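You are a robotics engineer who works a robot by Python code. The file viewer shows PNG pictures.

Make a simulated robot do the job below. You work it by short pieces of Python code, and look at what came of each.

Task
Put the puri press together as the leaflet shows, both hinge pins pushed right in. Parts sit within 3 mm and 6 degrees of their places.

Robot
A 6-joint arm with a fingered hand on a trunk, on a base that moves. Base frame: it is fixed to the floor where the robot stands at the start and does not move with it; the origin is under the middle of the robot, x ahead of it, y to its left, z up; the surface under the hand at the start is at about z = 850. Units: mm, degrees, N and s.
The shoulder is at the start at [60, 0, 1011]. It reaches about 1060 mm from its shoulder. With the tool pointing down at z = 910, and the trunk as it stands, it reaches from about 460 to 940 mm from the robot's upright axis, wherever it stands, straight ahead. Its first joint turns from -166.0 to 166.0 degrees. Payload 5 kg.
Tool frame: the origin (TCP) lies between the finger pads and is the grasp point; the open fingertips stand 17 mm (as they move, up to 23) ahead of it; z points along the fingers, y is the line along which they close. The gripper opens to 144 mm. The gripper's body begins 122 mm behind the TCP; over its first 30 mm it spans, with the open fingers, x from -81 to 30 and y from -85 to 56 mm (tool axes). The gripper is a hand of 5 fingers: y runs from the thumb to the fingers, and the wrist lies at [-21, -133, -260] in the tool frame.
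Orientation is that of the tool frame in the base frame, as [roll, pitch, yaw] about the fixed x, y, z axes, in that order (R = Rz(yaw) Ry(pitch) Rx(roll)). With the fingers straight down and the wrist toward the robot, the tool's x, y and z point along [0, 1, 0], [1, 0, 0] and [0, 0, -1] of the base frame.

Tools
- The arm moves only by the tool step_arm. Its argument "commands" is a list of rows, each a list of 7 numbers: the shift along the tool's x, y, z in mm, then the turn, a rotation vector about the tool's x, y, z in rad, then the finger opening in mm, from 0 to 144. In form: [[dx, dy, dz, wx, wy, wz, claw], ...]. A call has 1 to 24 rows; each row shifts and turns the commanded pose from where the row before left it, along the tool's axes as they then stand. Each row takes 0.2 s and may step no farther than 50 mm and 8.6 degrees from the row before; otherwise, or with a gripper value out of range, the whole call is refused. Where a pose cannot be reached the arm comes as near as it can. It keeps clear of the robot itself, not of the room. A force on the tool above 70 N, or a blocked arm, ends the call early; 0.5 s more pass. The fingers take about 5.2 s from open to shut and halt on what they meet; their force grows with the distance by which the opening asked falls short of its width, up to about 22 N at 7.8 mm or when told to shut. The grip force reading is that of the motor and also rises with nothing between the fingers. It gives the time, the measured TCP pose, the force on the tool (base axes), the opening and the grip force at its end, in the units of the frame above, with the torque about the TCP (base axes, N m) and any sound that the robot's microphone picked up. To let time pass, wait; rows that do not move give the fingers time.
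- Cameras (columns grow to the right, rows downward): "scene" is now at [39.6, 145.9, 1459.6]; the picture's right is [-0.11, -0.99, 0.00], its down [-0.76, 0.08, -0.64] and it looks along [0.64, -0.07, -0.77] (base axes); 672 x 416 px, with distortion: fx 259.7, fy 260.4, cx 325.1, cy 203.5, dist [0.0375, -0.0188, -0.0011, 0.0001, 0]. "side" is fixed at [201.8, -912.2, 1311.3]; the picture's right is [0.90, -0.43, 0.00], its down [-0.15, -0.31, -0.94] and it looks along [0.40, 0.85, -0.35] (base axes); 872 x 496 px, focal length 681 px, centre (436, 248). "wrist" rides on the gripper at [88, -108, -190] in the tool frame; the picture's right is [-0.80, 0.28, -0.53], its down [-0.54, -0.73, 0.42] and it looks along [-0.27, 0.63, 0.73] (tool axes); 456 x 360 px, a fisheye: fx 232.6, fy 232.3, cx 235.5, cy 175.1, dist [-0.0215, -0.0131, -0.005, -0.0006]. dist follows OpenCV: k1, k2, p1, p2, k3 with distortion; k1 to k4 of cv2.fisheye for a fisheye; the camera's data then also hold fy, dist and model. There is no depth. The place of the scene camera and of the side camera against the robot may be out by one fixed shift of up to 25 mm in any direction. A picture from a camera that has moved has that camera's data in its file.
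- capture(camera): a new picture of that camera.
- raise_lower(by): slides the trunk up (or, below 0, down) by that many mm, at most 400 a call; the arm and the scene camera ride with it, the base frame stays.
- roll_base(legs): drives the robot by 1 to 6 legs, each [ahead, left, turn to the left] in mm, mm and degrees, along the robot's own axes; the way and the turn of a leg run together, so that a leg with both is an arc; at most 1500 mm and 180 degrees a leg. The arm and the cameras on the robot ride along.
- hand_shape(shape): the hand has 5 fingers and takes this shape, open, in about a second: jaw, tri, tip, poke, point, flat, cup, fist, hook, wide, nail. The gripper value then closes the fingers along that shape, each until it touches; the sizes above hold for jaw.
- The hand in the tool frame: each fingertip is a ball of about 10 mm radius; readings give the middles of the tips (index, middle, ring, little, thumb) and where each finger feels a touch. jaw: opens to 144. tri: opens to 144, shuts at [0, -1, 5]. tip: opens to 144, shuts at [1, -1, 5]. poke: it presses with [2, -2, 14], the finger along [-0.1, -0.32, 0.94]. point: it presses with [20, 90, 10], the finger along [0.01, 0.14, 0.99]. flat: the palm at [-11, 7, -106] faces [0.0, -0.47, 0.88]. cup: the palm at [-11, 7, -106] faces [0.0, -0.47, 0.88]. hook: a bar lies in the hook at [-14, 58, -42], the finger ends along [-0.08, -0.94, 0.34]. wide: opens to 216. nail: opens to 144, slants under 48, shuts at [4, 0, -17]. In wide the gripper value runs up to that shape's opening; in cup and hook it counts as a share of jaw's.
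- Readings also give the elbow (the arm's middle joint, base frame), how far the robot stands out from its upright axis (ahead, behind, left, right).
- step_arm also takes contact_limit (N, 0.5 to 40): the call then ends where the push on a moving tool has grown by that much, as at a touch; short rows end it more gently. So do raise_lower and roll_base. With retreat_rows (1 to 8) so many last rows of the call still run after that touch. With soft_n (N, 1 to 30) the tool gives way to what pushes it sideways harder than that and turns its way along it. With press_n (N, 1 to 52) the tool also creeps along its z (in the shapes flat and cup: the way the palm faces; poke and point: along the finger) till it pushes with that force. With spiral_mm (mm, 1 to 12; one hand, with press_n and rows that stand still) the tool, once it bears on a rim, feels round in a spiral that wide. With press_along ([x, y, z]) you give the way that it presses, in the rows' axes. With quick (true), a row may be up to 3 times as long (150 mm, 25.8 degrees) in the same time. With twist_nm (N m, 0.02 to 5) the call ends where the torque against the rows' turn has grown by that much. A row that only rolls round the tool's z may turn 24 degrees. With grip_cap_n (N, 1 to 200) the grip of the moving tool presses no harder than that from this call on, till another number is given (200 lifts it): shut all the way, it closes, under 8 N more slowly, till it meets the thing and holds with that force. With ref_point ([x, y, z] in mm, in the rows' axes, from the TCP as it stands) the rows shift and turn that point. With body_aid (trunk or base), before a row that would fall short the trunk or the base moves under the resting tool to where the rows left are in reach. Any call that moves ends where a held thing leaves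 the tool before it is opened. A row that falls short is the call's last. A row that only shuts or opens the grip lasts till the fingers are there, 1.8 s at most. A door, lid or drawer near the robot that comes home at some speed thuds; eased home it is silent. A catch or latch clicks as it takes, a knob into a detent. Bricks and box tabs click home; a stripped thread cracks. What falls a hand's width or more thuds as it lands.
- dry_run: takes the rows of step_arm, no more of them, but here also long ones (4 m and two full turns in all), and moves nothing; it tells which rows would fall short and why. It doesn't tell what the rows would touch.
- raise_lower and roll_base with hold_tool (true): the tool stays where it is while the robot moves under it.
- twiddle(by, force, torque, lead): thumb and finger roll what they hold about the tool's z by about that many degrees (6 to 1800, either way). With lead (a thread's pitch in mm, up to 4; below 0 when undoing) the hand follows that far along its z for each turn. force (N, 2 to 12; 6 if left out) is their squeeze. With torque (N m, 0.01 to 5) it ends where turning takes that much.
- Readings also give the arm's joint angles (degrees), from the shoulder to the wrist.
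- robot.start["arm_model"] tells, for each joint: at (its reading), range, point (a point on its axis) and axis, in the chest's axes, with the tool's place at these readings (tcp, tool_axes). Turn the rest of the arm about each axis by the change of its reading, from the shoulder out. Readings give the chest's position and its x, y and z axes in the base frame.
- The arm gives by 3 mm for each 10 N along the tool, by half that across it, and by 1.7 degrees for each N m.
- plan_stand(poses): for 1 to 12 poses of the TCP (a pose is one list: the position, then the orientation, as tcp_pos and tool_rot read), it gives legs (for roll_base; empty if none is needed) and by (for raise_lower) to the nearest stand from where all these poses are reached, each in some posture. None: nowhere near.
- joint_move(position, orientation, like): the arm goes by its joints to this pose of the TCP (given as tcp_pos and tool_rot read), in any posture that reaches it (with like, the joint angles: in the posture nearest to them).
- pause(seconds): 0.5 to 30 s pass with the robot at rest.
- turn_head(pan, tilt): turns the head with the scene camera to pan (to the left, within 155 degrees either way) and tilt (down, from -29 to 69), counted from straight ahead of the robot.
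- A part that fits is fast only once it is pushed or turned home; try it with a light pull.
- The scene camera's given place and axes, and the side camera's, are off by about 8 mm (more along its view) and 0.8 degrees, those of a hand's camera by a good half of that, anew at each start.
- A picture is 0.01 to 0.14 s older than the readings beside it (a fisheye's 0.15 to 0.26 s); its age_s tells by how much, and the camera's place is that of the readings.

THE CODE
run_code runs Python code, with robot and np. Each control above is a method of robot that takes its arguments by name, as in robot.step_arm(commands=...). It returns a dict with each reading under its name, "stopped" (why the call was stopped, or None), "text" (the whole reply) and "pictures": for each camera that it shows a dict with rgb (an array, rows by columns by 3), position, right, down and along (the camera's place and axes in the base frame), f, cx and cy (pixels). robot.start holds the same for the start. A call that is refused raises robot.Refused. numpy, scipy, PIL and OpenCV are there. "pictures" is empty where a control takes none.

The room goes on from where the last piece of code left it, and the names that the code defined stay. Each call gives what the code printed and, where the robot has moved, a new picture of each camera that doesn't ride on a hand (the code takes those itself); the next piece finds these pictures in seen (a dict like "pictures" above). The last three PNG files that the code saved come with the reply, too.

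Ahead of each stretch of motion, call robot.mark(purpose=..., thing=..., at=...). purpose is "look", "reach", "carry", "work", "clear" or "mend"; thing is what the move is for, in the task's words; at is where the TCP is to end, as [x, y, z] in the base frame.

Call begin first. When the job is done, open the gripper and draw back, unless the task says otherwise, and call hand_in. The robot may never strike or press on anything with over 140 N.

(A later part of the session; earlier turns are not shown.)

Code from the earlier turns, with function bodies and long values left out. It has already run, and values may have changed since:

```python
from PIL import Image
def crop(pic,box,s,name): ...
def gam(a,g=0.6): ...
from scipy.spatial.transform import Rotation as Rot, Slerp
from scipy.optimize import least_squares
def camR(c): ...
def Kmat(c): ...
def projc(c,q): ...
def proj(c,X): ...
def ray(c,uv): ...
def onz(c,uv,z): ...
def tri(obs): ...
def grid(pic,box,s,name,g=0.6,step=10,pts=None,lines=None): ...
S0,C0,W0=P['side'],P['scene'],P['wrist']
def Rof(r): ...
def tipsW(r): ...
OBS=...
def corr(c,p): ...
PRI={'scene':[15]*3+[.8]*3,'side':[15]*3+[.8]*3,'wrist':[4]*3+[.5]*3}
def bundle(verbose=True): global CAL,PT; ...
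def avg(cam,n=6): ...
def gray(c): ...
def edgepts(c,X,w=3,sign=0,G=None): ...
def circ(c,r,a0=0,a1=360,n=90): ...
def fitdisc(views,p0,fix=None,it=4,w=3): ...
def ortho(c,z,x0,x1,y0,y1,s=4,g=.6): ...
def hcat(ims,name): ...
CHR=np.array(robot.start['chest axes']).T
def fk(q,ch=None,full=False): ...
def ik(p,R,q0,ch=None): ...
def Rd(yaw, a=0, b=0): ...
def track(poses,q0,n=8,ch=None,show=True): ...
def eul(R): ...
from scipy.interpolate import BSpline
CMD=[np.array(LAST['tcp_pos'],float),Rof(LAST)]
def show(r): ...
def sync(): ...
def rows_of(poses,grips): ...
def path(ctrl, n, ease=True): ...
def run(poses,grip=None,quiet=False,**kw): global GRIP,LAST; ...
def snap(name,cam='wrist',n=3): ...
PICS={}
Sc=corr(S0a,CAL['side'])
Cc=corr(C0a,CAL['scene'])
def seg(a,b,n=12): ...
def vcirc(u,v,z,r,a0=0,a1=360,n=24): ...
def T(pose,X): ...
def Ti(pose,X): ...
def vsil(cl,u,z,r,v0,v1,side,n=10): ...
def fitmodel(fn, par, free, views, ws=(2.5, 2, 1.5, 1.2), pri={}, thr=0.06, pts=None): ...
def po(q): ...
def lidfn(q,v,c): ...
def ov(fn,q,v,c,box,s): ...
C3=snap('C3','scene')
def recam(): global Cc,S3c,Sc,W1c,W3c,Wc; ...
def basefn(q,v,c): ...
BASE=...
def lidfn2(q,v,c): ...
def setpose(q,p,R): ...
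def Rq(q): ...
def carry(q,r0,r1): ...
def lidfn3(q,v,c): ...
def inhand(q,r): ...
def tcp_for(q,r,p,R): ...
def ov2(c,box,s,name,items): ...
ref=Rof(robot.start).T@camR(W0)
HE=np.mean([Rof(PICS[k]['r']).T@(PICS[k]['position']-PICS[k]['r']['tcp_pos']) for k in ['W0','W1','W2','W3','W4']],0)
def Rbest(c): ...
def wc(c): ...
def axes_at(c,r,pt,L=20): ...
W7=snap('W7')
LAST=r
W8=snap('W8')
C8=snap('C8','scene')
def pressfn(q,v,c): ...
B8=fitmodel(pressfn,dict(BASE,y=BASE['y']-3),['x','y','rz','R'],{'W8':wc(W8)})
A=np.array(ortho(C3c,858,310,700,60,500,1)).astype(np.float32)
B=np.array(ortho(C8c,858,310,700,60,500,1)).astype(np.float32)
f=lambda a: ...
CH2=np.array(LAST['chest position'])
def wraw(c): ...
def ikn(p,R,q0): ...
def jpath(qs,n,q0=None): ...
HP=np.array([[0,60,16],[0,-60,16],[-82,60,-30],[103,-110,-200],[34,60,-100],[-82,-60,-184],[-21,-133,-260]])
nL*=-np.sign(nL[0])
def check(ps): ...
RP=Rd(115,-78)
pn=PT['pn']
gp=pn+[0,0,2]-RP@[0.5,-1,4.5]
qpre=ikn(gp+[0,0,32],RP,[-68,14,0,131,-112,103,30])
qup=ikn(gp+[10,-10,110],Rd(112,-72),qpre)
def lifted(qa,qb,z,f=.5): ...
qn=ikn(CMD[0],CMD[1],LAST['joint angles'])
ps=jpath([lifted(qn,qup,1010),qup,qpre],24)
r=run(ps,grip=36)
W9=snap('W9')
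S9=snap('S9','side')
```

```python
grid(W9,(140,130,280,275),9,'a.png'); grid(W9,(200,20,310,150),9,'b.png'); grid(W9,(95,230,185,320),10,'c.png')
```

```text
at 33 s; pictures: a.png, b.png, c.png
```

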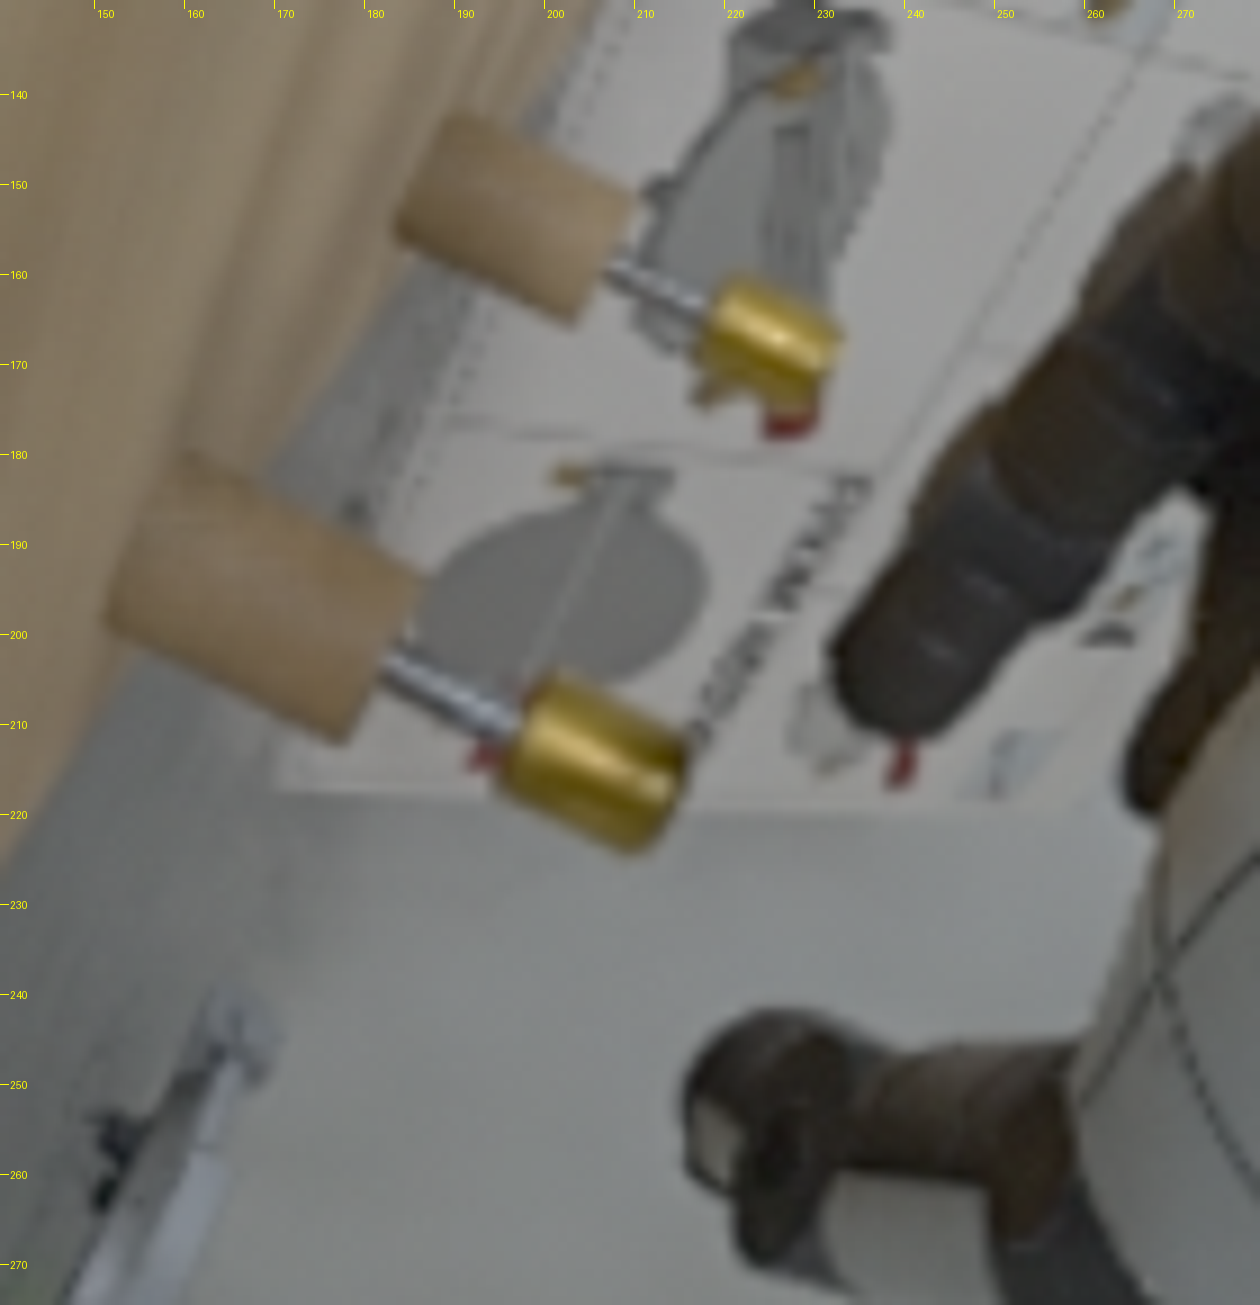

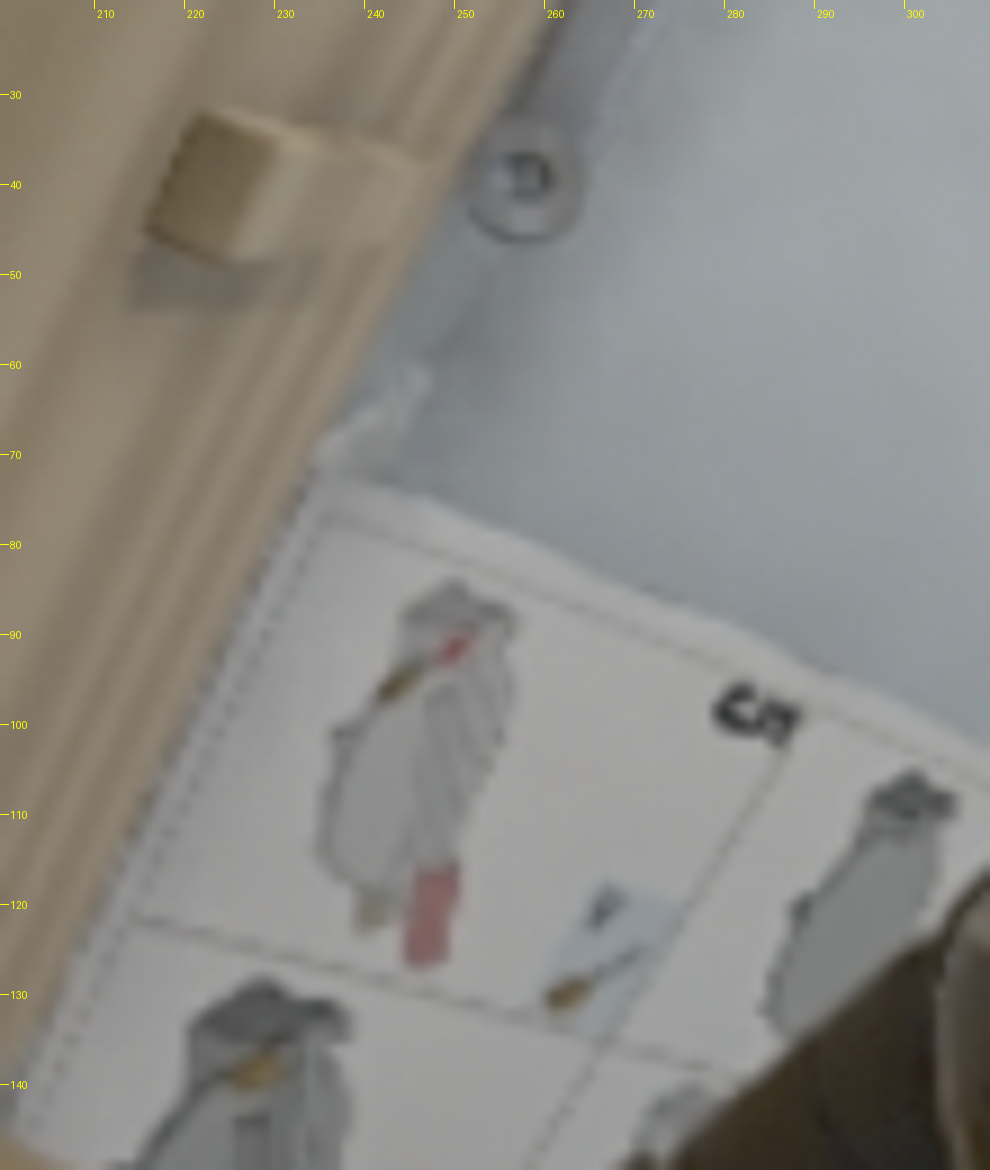

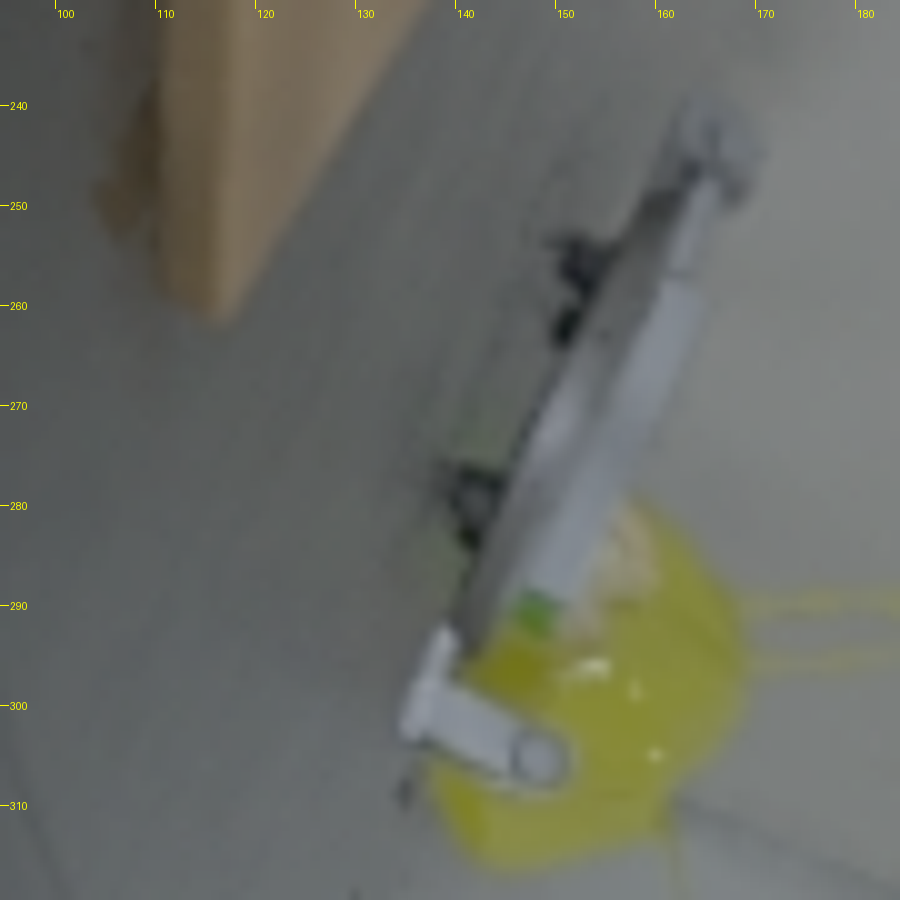

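```python
OBS['W9']=dict(pn=(205.5,214.4),pf=(224.8,168.1),fl=(202.8,182.5),BR=(169.7,217.6),x1=(266.7,135.4),i5=(262.6,130.2),x2=(246.4,167.8),NR=(117,262.5),tl=(148.5,305.2),t9_0=(239.3,204.2),t9_4=(225.9,252.1))
OBS['S'].update(t9_0=(319.3,241.5),t9_4=(291.7,248.7))
OBS['W7']=dict(BR=(70.9,242.8),ll=(150.7,190.6),lr=(166.5,173.9))
OBS['W8']=dict(ll=(113.3,219.8),lr=(131.5,199.8)); OBS['S'].update(t8_0=(729.7,341.6),t8_4=(577,308.2)); OBS['W8'].update(t8_0=(254.5,170))
OBS['S'].update(tl=(558.5,409.4),tr=(590.3,422.4),ll=(637.2,355),lr=(665,364.1))
def bundle2(verbose=True):
    global CAL,PT,TP,HE
    wv=[v for v in OBS if v[0]=='W']; names=sorted({n for o in OBS.values() for n in o})
    istip=lambda n:n[0]=='t' and '_' in n
    X0=[PT[n] if n in PT else (tipsW(PICS['W'+n[1:].split('_')[0]]['r'])[int(n[-1])] if istip(n) else tri([(wc(PICS[v]) if v[0]=='W' else {'S':Sc,'C0':Cc}[v],o[n]) for v,o in OBS.items() if n in o])[0]) for n in names]
    G=['scene','side','wrist']; R0={v:camR(PICS[v])@ref.T for v in wv}; Rr={v:Rof(PICS[v]['r']) for v in wv}
    def un(x):
        cal={g:x[6*i:6*i+6] for i,g in enumerate(G)}; he=x[18:21]; d=x[21:21+6*len(wv)].reshape(-1,6)
        tp={v:(np.array(PICS[v]['r']['tcp_pos'])+e[:3],Rot.from_rotvec(np.radians(e[3:])).as_matrix()@R0[v]) for v,e in zip(wv,d)}
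        return cal,he,d,tp,dict(zip(names,x[21+6*len(wv):].reshape(-1,3)))
    def cam(v,cal,he,tp):
        if v=='S': return corr(S0,cal['side'])
        if v=='C0': return corr(C0,cal['scene'])
        c=dict(PICS[v]); p,R=tp[v]; c['position']=p+R@he; c['right'],c['down'],c['along']=(R@ref).T; return corr(c,cal['wrist'])
    def res(x):
        cal,he,d,tp,pt=un(x); r=[]
        for v,o in OBS.items(): r.append(((proj(cam(v,cal,he,tp),[pt[n] for n in o])-np.array(list(o.values())))/0.4).ravel())
        for g in G: r.append(cal[g]/PRI[g])
        for v,e in zip(wv,d):
            p,R=tp[v]; r+=[e[:3]/1.3,e[3:]/.1,(p+R@he-PICS[v]['position'])/.7,np.degrees(Rot.from_matrix(R@Rr[v].T).as_rotvec())/.12]
        for n in names:
            if istip(n):
                v='W'+n[1:].split('_')[0]; p,R=tp[v]; r.append((pt[n]-p-R@PICS[v]['r']['fingertips'][int(n[-1])])/.9)
        for a,b in [('FL','FR'),('FR','NR'),('NR','NL'),('pf','pn'),('BL','BR'),('tl','tr'),('ll','lr')]: r.append([(pt[a][2]-pt[b][2])/0.3])
        return np.concatenate(r)
    s=least_squares(res,np.r_[CAL['scene'],CAL['side'],CAL['wrist'],HE,np.zeros(6*len(wv)),np.ravel(X0)],loss='soft_l1',f_scale=2,max_nfev=15)
    CAL,HE,d,TP,PT=un(s.x)
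    print('cost',s.cost,CAL,HE,'cam in tool',HE+ref@CAL['wrist'][:3])
    for v,e in zip(wv,d): print(v,e)
    if verbose:
        for n in names: print(n,PT[n],{v:np.round(proj(cam(v,CAL,HE,TP),PT[n])[0]-o[n],1).tolist() for v,o in OBS.items() if n in o})
bundle2()
p,R=TP['W9']
for n in('pn','t9_0','t9_4'): print(n,R.T@(PT[n]-p))
```

```text
cost 62.704688901439255 {'scene': array([-20.48,  -3.28,  -2.55,  -0.53,   0.39,  -0.79]), 'side': array([-15.9 ,  -9.41,  17.57,   0.24,   0.3 ,  -0.2 ]), 'wrist': array([-2.47, -0.48,  4.23,  0.24, -0.31, -0.34])} [  87.08 -108.03 -189.72] cam in tool [  88.16 -105.73 -185.5 ]
W0 [-0.03 -1.3   1.05  0.06  0.06  0.03]
W1 [ 0.54 -0.6   0.17  0.02  0.1   0.04]
W3 [ 0.25 -1.49 -1.22 -0.03 -0.07 -0.06]
W2 [ 0.07 -1.5   0.13 -0.07  0.02  0.03]
W9 [-0.09 -0.08  0.48  0.01 -0.08  0.05]
W7 [ 0.49 -0.33 -0.26 -0.03  0.07  0.03]
W8 [-0.19  1.42 -1.19 -0.06  0.09 -0.03]
BL [693.6  249.88 855.01] {'C0': [-0.1, -1.0], 'W0': [0.1, -0.2], 'S': [-0.4, 0.6]}
BR [ 752.07 -165.77  854.98] {'C0': [0.1, -0.2], 'W0': [-0.2, 0.0], 'S': [-0.4, -0.5], 'W3': [0.4, -0.9], 'W9': [-0.3, -0.3], 'W7': [0.0, 0.3]}
FL [622.52 461.65 858.29] {'C0': [0.1, 0.3], 'W0': [-0.4, 0.1], 'S': [1.0, -0.2], 'W1': [-0.2, 0.2]}
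FR [671.62 125.65 858.23] {'C0': [-0.2, 0.4], 'W0': [-0.1, 0.2], 'S': [0.3, -0.1]}
NL [337.64 420.63 858.03] {'C0': [0.1, -0.1], 'S': [-0.5, -0.3], 'W1': [-0.1, -0.1], 'W2': [0.2, -0.0]}
NR [386.49  84.08 858.13] {'C0': [0.1, 0.1], 'W0': [0.0, -0.4], 'S': [0.1, -0.3], 'W1': [-0.1, -0.3], 'W9': [-0.3, 0.3]}
fl [755.37 -17.74 896.16] {'C0': [0.0, -0.0], 'W0': [-0.1, 0.4], 'S': [0.1, -0.0], 'W9': [0.2, -0.2]}
fr [ 770.8  -122.4   896.81] {'C0': [-0.0, 0.2], 'W0': [-0.3, 0.3], 'S': [0.2, -0.2]}
i5 [767.41 160.15 960.25] {'C0': [-0.2, 0.1], 'W0': [0.0, 0.2], 'S': [0.2, 0.1], 'W9': [0.4, 0.0]}
lk [448.35 411.8  876.57] {'C0': [0.3, 0.2], 'S': [0.2, -0.3], 'W1': [-0.1, 0.0]}
ll [ 773.18 -295.51  882.96] {'C0': [0.1, 0.4], 'S': [0.2, -0.2], 'W3': [0.1, -0.0], 'W7': [-0.0, 0.1], 'W8': [-0.2, 0.1]}
lr [ 788.95 -329.26  882.97] {'C0': [-0.0, -0.0], 'S': [0.4, -0.1], 'W3': [-0.3, 0.2], 'W7': [0.3, -0.1], 'W8': [-0.0, 0.3]}
pf [544.05 142.76 913.89] {'C0': [0.1, 0.3], 'W0': [-0.0, 0.1], 'S': [0.2, -0.3], 'W9': [-0.0, -0.1]}
pn [455.36 130.17 913.89] {'C0': [0.3, 0.4], 'W0': [0.1, -0.1], 'S': [0.3, -0.1], 'W1': [-0.2, 0.4], 'W9': [0.2, -0.1]}
rib [442.12 254.2  889.88] {'C0': [0.0, -0.1], 'W0': [0.1, -0.1], 'S': [-0.2, 0.0]}
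t0_0 [ 618.83   46.9  1138.22] {'C0': [-0.2, -0.0], 'W0': [0.2, -0.2], 'S': [-0.3, 0.2]}
t0_1 [ 620.08   21.69 1137.06] {'W0': [-0.0, -0.1], 'S': [-0.1, 0.1]}
t0_2 [ 620.63   -1.33 1142.57] {'W0': [0.1, -0.2], 'S': [-0.0, 0.1]}
t0_3 [ 618.14  -23.11 1168.46] {'C0': [-0.0, -0.2]}
t0_4 [ 455.12   38.2  1138.82] {'C0': [-0.3, -0.4], 'W0': [0.3, 0.1], 'S': [0.0, 0.2]}
t1_0 [474.45 326.67 930.41] {'W1': [0.0, -0.1]}
t1_1 [474.45 302.3  931.04] {'W1': [0.0, -0.1]}
t1_2 [474.54 279.2  936.19] {'S': [-0.3, 0.2]}
t1_4 [409.24 320.04 931.7 ] {'S': [-0.2, 0.3]}
t8_0 [ 746.83 -450.34  981.83] {'S': [-0.2, 0.1], 'W8': [0.0, -0.1]}
t8_4 [ 651.6  -317.49  982.77] {'S': [0.1, 0.0]}
t9_0 [481.01 142.48 942.05] {'S': [-0.2, -0.0], 'W9': [-0.1, -0.2]}
t9_4 [429.33 119.11 945.51] {'S': [-0.3, -0.2], 'W9': [-0.2, 0.1]}
tl [ 585.29 -383.57  905.28] {'C0': [-0.2, -0.1], 'S': [-0.0, 0.1], 'W9': [0.2, 0.1]}
tr [ 601.42 -416.9   905.24] {'C0': [-0.0, 0.4], 'W0': [0.4, -0.1], 'S': [0.0, -0.1]}
vk [643.48 314.54 869.34] {'C0': [-0.1, 0.0], 'W0': [-0.4, -0.1], 'S': [0.4, -0.1], 'W1': [0.1, 0.3]}
x1 [777.88 151.43 974.56] {'C0': [0.3, -0.4], 'W0': [0.0, -0.3], 'S': [-0.3, 0.3], 'W9': [-0.0, -0.0]}
x2 [792.8   52.43 975.88] {'C0': [-0.0, -0.6], 'W0': [-0.1, 0.0], 'S': [-0.0, 0.7], 'W9': [0.6, 0.2]}
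pn [30.86 -0.45 12.17]
t9_0 [ 3.32 27.98  6.15]
t9_4 [  0.14 -28.73   4.66]
at 33 s; pictures: none, as the robot has not moved
```

```python
recam()
d=PT['pn']+[0,0,2]-(p+R@[1.8,-.7,4.8]); print(d)
r=run(path([(CMD[0]+d,CMD[1])],5),grip=25)
W10=snap('W10'); S10=snap('S10','side')
def pinlines(c,hc,dr,L=47,hr=7.7,hl=20):
    dr=np.array(dr,float); dr/=np.linalg.norm(dr); n=np.cross(dr,hc-c['position']); n/=np.linalg.norm(n)
    o=[(-hl/2,hr),(hl/2,hr),(hl/2,3),(hl/2+L,3),(hl/2+L,-3),(hl/2,-3),(hl/2,-hr),(-hl/2,-hr),(-hl/2,hr)]
    return [proj(c,[hc+a*dr+b*n for a,b in o])]
grid(wc(W10),(170,185,290,275),11,'a.png',pts=proj(wc(W10),tipsW(r)),lines=pinlines(wc(W10),PT['pn'],[0,0,-1]))
grid(S10,(260,220,360,305),11,'b.png',pts=proj(Sc,np.r_[tipsW(r),[PT['pn']]]))
```

```text
[  0.74  -1.04 -27.95]
dev [-0.83  1.14 -1.64] [-0.11 -0.    0.  ]
time: 34.6
tcp_pos: [454.5, 135.8, 919.3]
tool_rot: [-179.8, 78.1, 115.2]
ft_force: [0.2, 0.2, 0.2]
moment: [0.0, 0.01, -0.02]
grip_width: 28.9
grip_force: 10.4
shape: tip
fingertips: [[4.2, 24.3, 6.1], [-16.0, -6.2, -67.4], [-36.1, -10.3, -77.6], [-51.3, -11.3, -87.9], [-0.1, -23.8, 4.9]]
joint angles: [-68.1, 20.2, 0.0, 129.7, -112.3, 102.0, 35.4]
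elbow: [136.8, 81.3, 1331.1]
joints allow a turn about the tool's z of: [60.0, -160.0]
trunk travel left (down, up): [-420.0, 170.0]
robot x, y, heading: [17.0, -63.3, 0.2]
stands out: [478.0, 319.0, 433.0, 319.0]
chest position: [19.1, -63.0, 1010.6]
chest axes: [[1.0, -0.0001, -0.0002], [0.0001, 1.0, -0.0015], [0.0002, 0.0015, 1.0]]
head pan, tilt: [-6.1, 50.2]
at 35 s; pictures: scene, side, a.png, b.png
```

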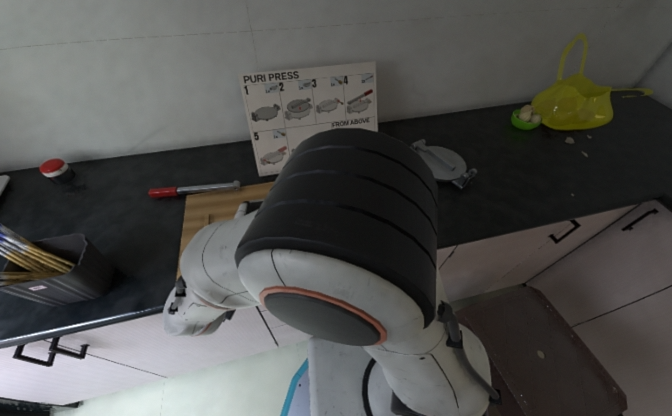

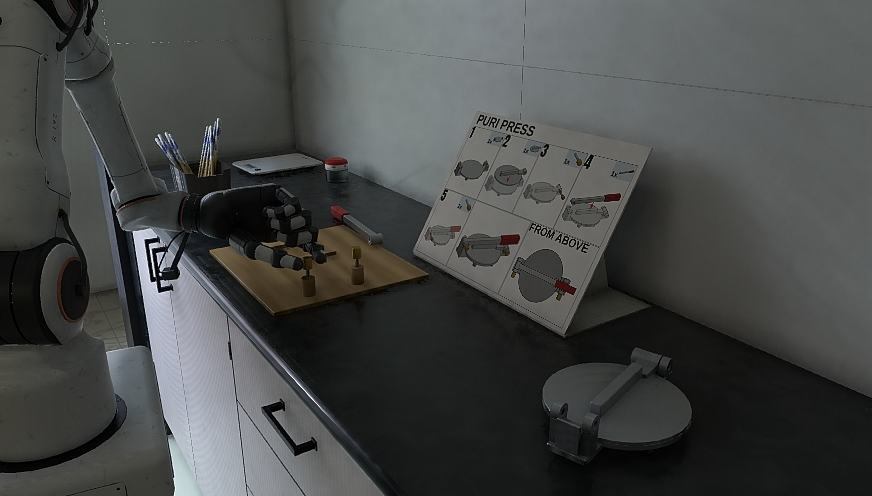

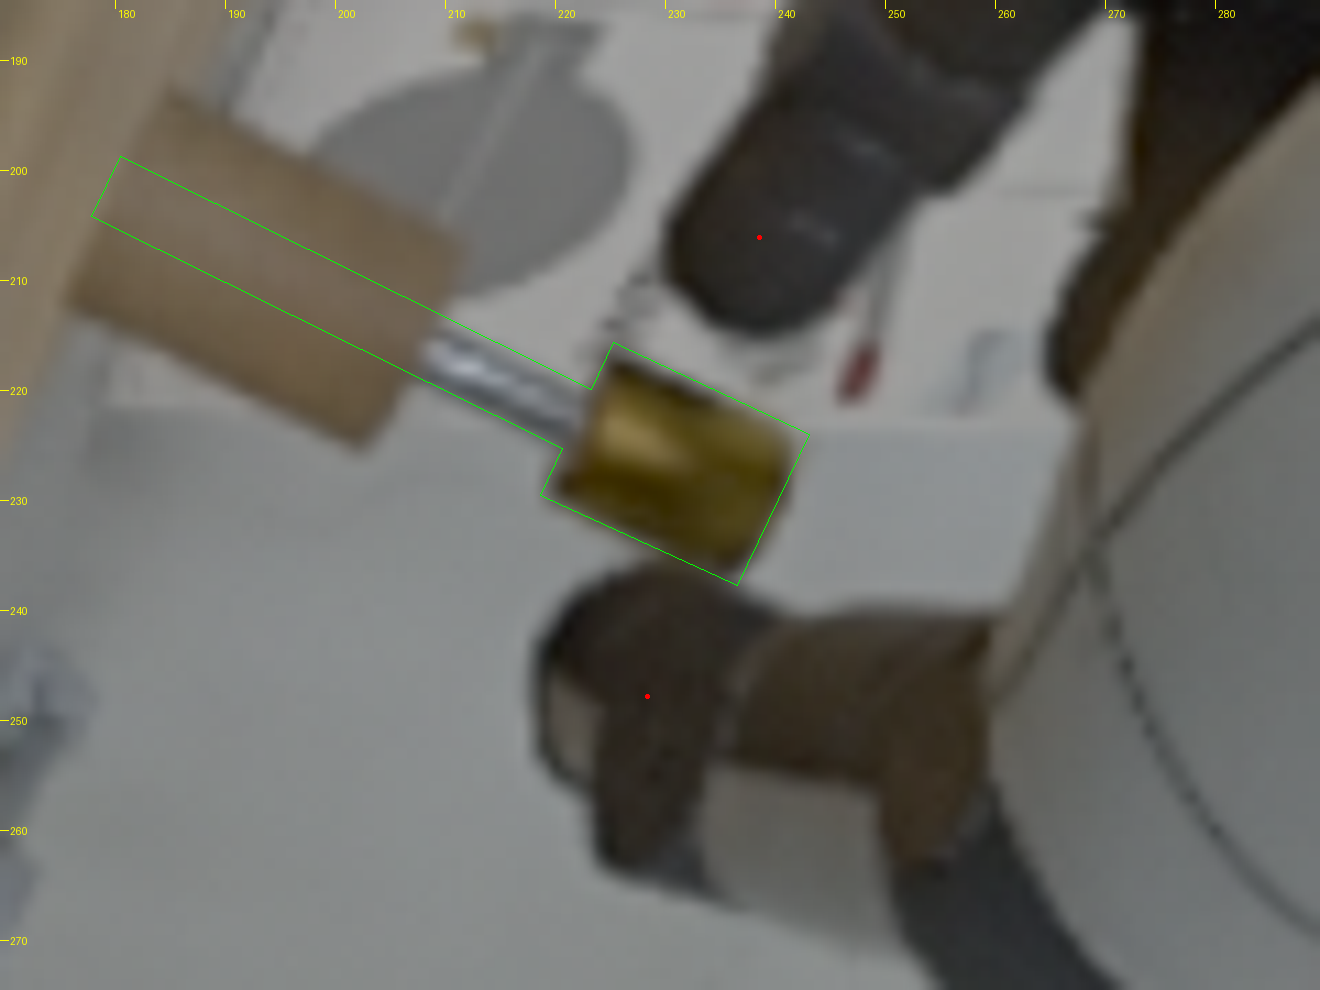

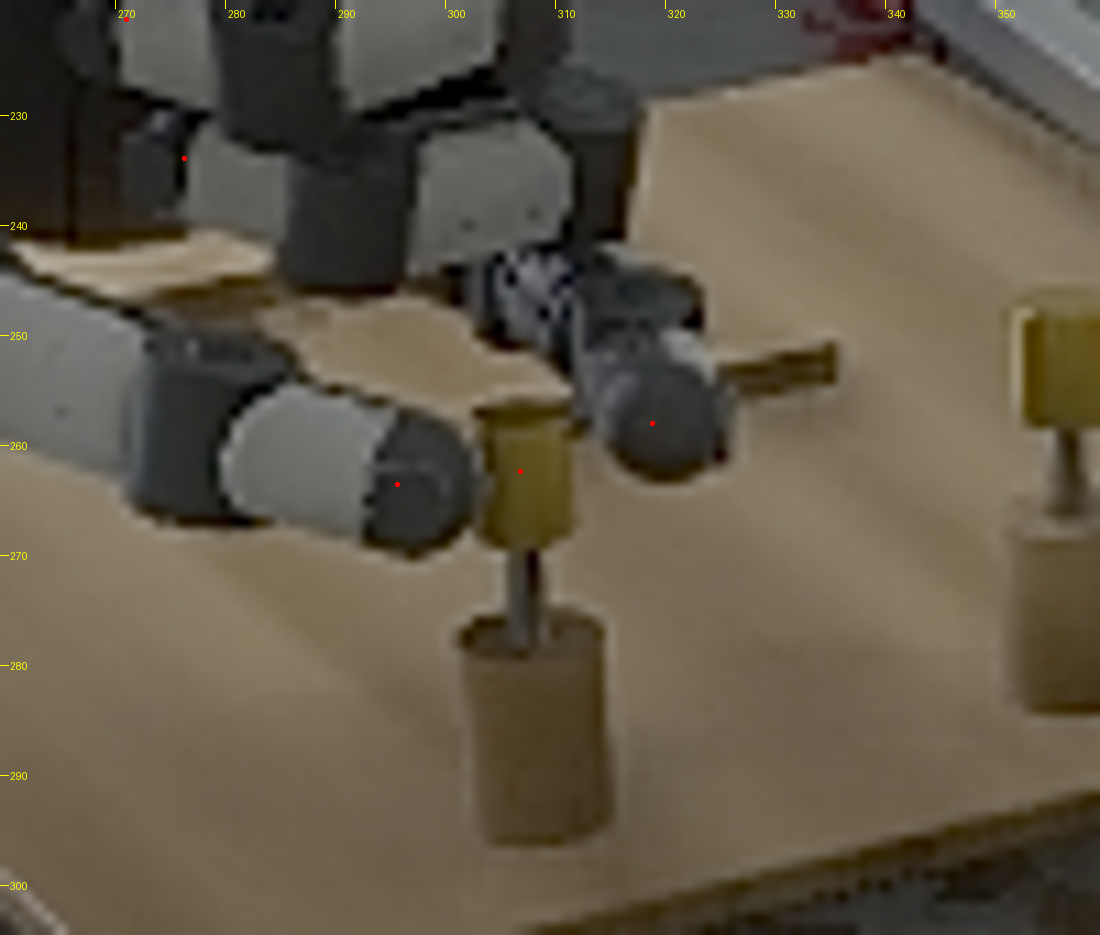

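```python
p=CMD[0]+CMD[1]@[0,-.8,0]
r=run([(p,CMD[1])]*4,grip=0)
W11=snap('W11'); S11=snap('S11','side')
grid(wc(W11),(170,185,290,275),11,'a.png',pts=proj(wc(W11),tipsW(r)),lines=pinlines(wc(W11),PT['pn'],[0,0,-1]))
grid(S11,(260,220,360,305),11,'b.png',pts=proj(Sc,np.r_[tipsW(r),[PT['pn']]]))
```

```text
dev [-0.91  1.38 -2.14] [-0.11 -0.    0.  ]
time: 37.9
tcp_pos: [453.7, 135.7, 918.8]
tool_rot: [-179.8, 78.1, 115.2]
ft_force: [-0.7, 0.3, 0.2]
mean force: [0.64, 0.53, -0.04]
moment: [0.05, 0.01, 0.05]
grip_width: 7.6
grip_force: 15.3
shape: tip
fingertips: [[2.1, 6.1, 3.8], [-12.3, -4.0, -83.3], [-35.6, -6.8, -91.1], [-52.6, -8.8, -100.4], [3.6, -13.8, 2.7]]
touch: [[2.9, -0.2, 4.3], -, -, -, [2.0, -7.4, 2.8]]
joint angles: [-68.2, 20.2, 0.0, 129.8, -112.2, 102.1, 35.6]
elbow: [136.8, 81.3, 1331.1]
joints allow a turn about the tool's z of: [60.0, -160.0]
trunk travel left (down, up): [-420.0, 170.0]
robot x, y, heading: [17.0, -63.3, 0.2]
stands out: [465.0, 319.0, 433.0, 319.0]
chest position: [19.1, -63.0, 1010.7]
chest axes: [[1.0, -0.0001, -0.0002], [0.0001, 1.0, -0.0015], [0.0002, 0.0015, 1.0]]
head pan, tilt: [-6.1, 50.2]
at 38 s; pictures: scene, side, a.png, b.png
```

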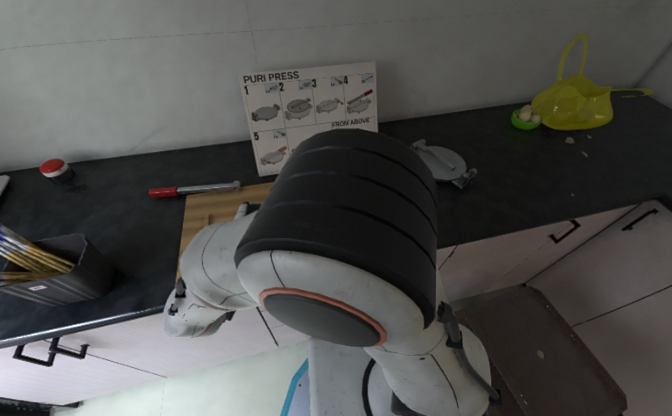

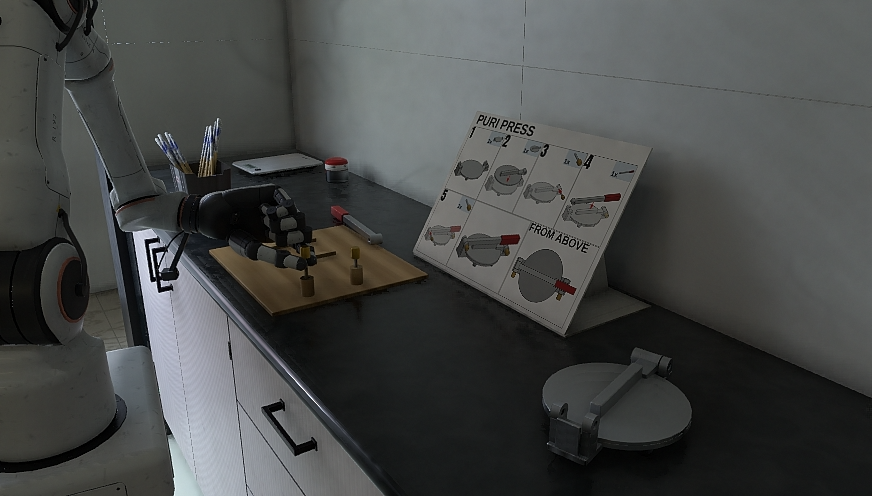

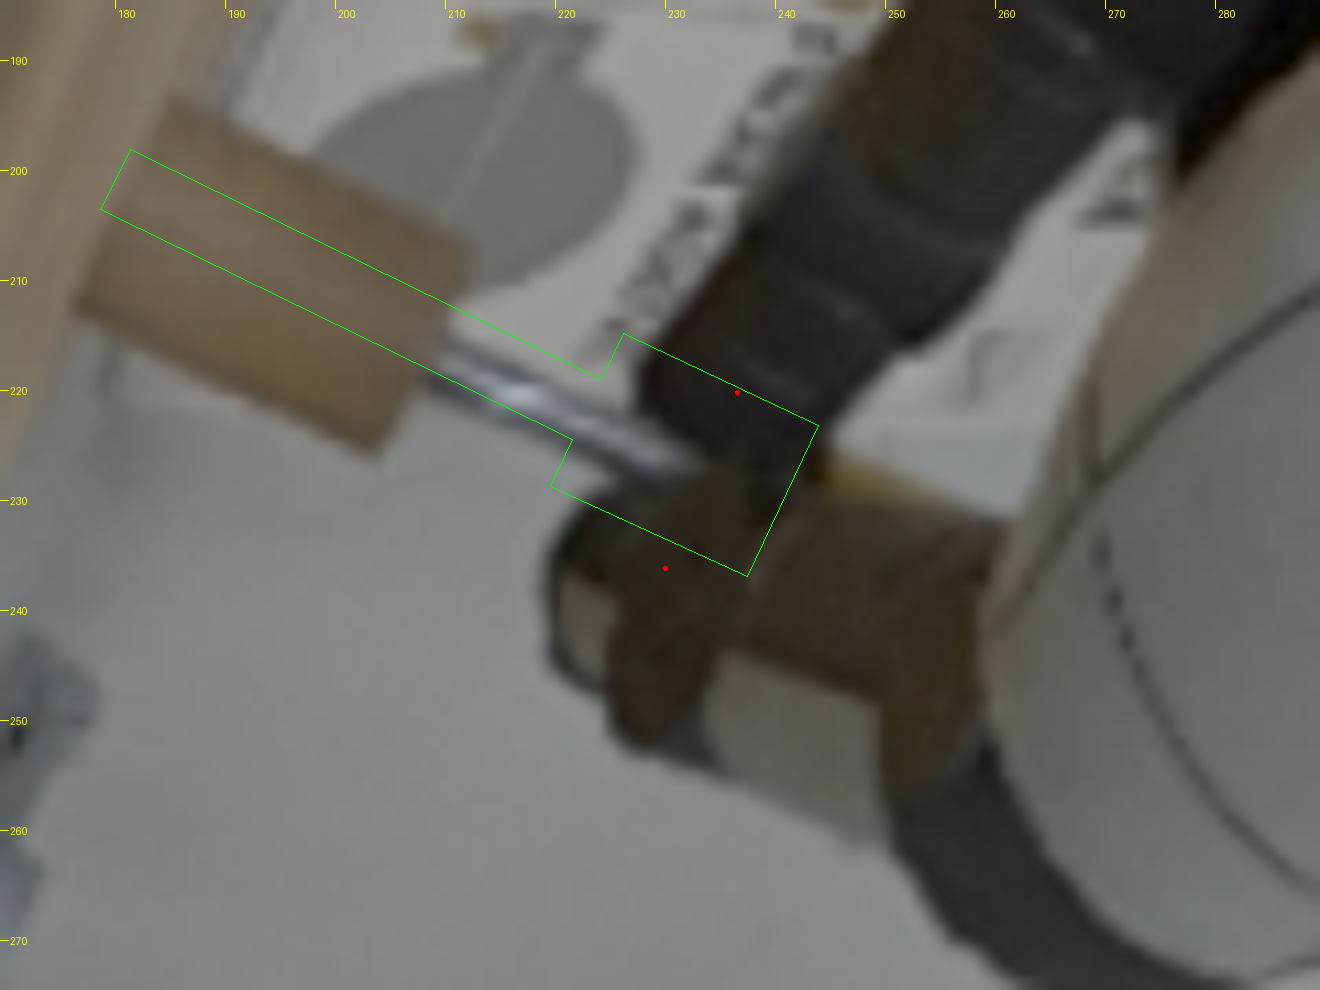

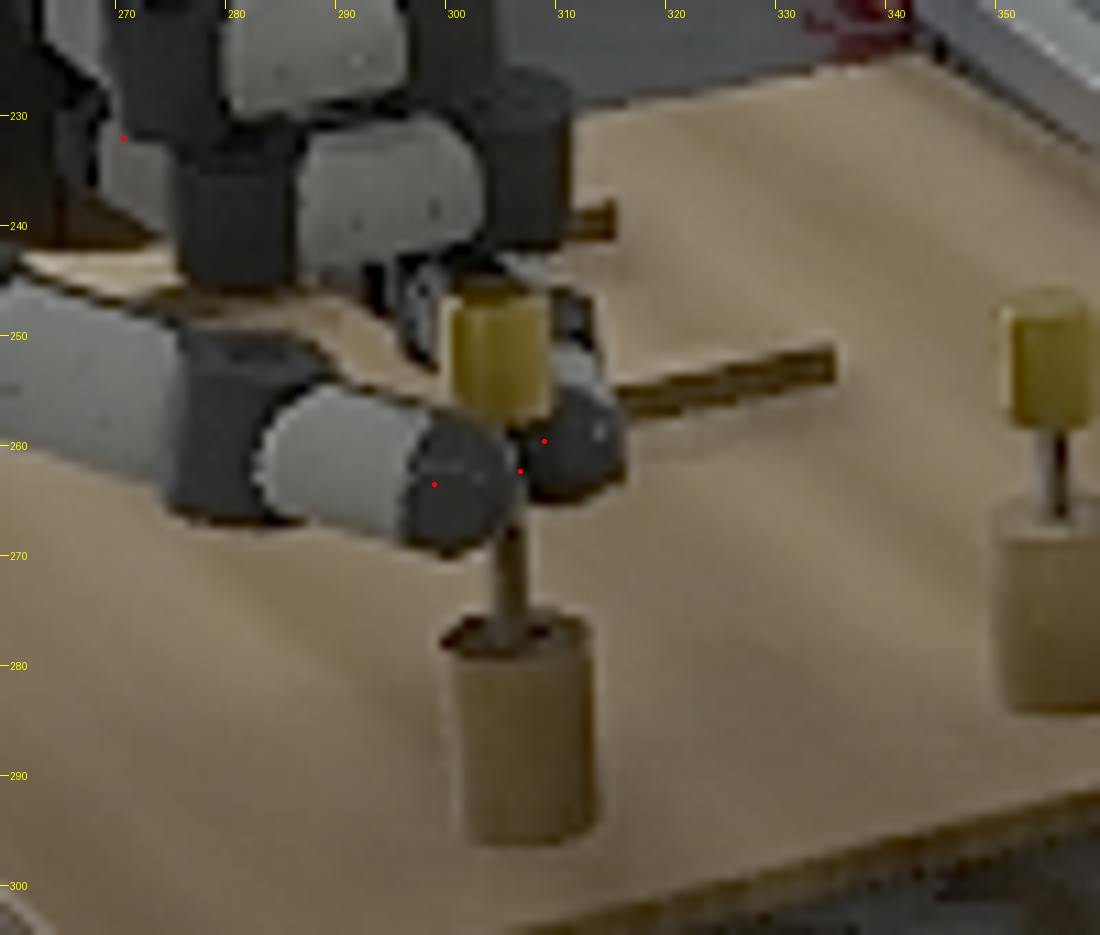

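```python
robot.mark(purpose='carry',thing='first hinge pin to the lid hinge',at=[803,-362,888])
p=CMD[0].copy()
r=run([(p+[0,0,d],CMD[1]) for d in (3,8,15,24,33,40)])
W12=snap('W12'); S12=snap('S12','side')
grid(wc(W12),(170,185,290,275),11,'a.png',pts=proj(wc(W12),tipsW(r)))
grid(S12,(265,210,345,290),14,'b.png',pts=proj(Sc,np.r_[tipsW(r)]),step=5)
```

```text
dev [-1.81  1.28 -2.14] [-0.17 -0.1  -0.  ]
time: 39.6
tcp_pos: [452.8, 135.6, 958.8]
tool_rot: [179.9, 78.2, 114.9]
ft_force: [0.1, 0.3, -0.4]
moment: [-0.03, -0.01, 0.0]
grip_width: 4.2
grip_force: 19.3
shape: tip
fingertips: [[5.3, 5.3, 4.8], [-12.3, -2.9, -84.1], [-35.6, -6.1, -93.5], [-52.6, -8.8, -100.4], [-5.0, -13.9, 3.4]]
touch: [[1.3, -0.5, 3.7], -, -, -, [-1.5, -7.5, 4.2]]
joint angles: [-68.3, 14.4, 0.0, 129.9, -112.2, 103.3, 29.3]
elbow: [126.6, 51.6, 1345.5]
joints allow a turn about the tool's z of: [60.0, -150.0]
trunk travel left (down, up): [-420.0, 170.0]
robot x, y, heading: [17.0, -63.3, 0.2]
stands out: [463.0, 319.0, 434.0, 319.0]
chest position: [19.0, -63.1, 1010.6]
chest axes: [[1.0, -0.0001, -0.0002], [0.0001, 1.0, -0.0014], [0.0002, 0.0014, 1.0]]
head pan, tilt: [-6.1, 50.2]
at 40 s; pictures: scene, side, a.png, b.png
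```

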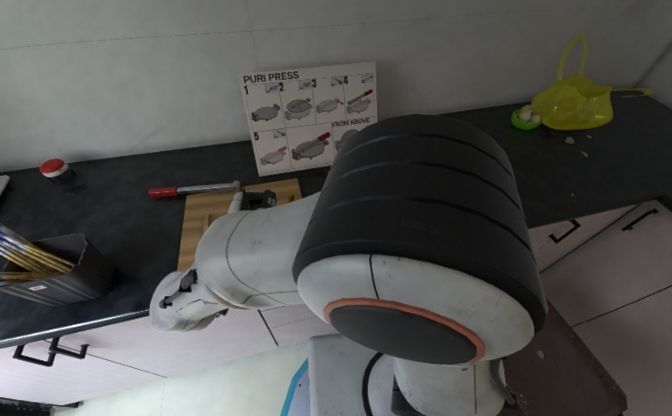

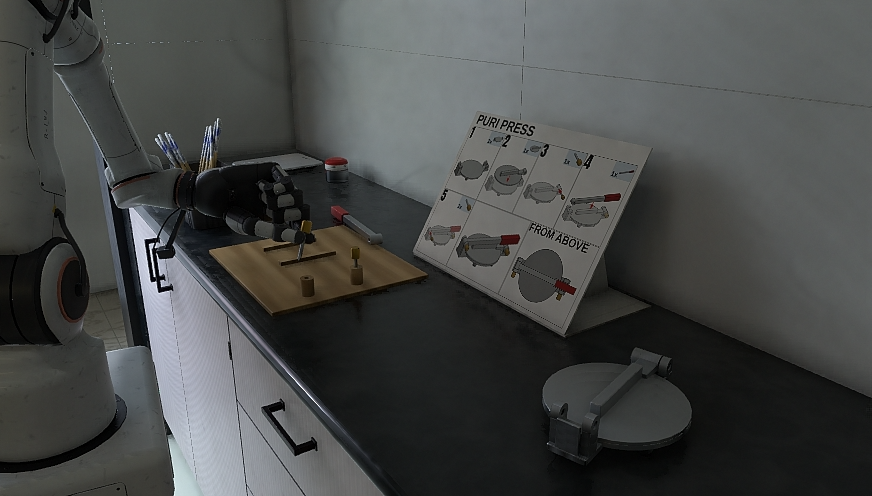

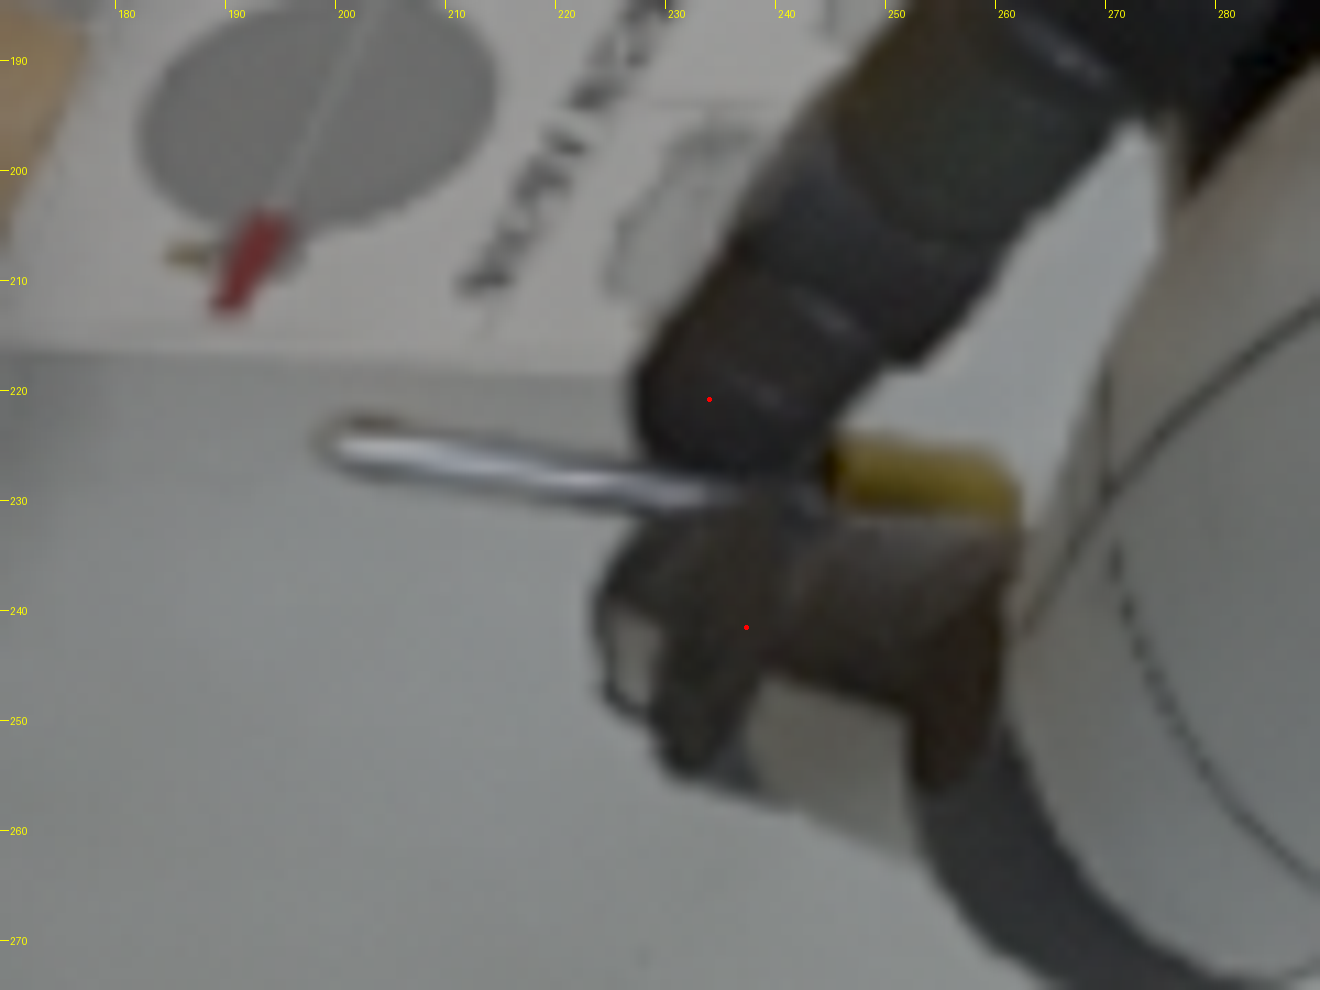

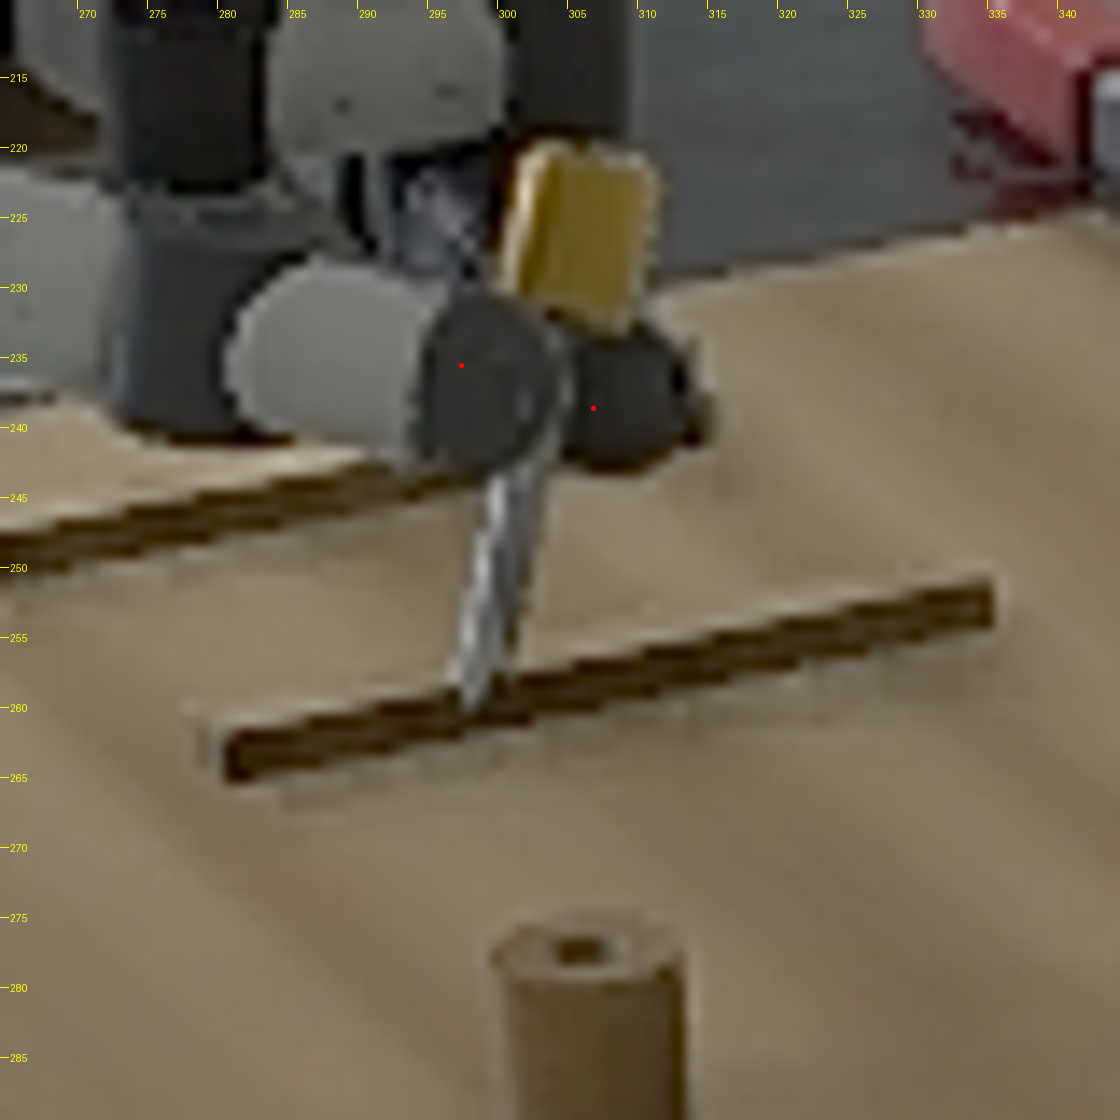

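```python
ims=[]
for i in range(3):
    r=robot.pause(seconds=0.5); LAST=r
    print(r['time'],r['fingertips'][0],r['fingertips'][4],r.get('touch'),r['grip_width'],r['grip_force'])
    c=robot.capture(camera='wrist')['pictures']['wrist']; ims.append(grid(c,(190,205,270,260),6,None))
hcat(ims,'a.png')
W13=snap('W13'); S13=snap('S13','side')
grid(wc(W13),(185,195,275,265),14,'b.png',pts=proj(wc(W13),tipsW(r)),step=5)
grid(S13,(280,210,330,270),16,'c.png',pts=proj(Sc,np.r_[tipsW(r)]),step=5)
```

```text
40.1 [5.2, -6.8, 0.3] [-9.8, -1.6, -1.5] None 2.4 0.0
41.5 [5.8, -4.8, 3.3] [-10.8, -3.6, -1.0] None 0.0 2.5
43.0 [8.0, 1.7, 5.1] [-8.8, -4.5, -0.5] None 2.0 2.7
at 48 s; pictures: scene, side, a.png, b.png, c.png
```

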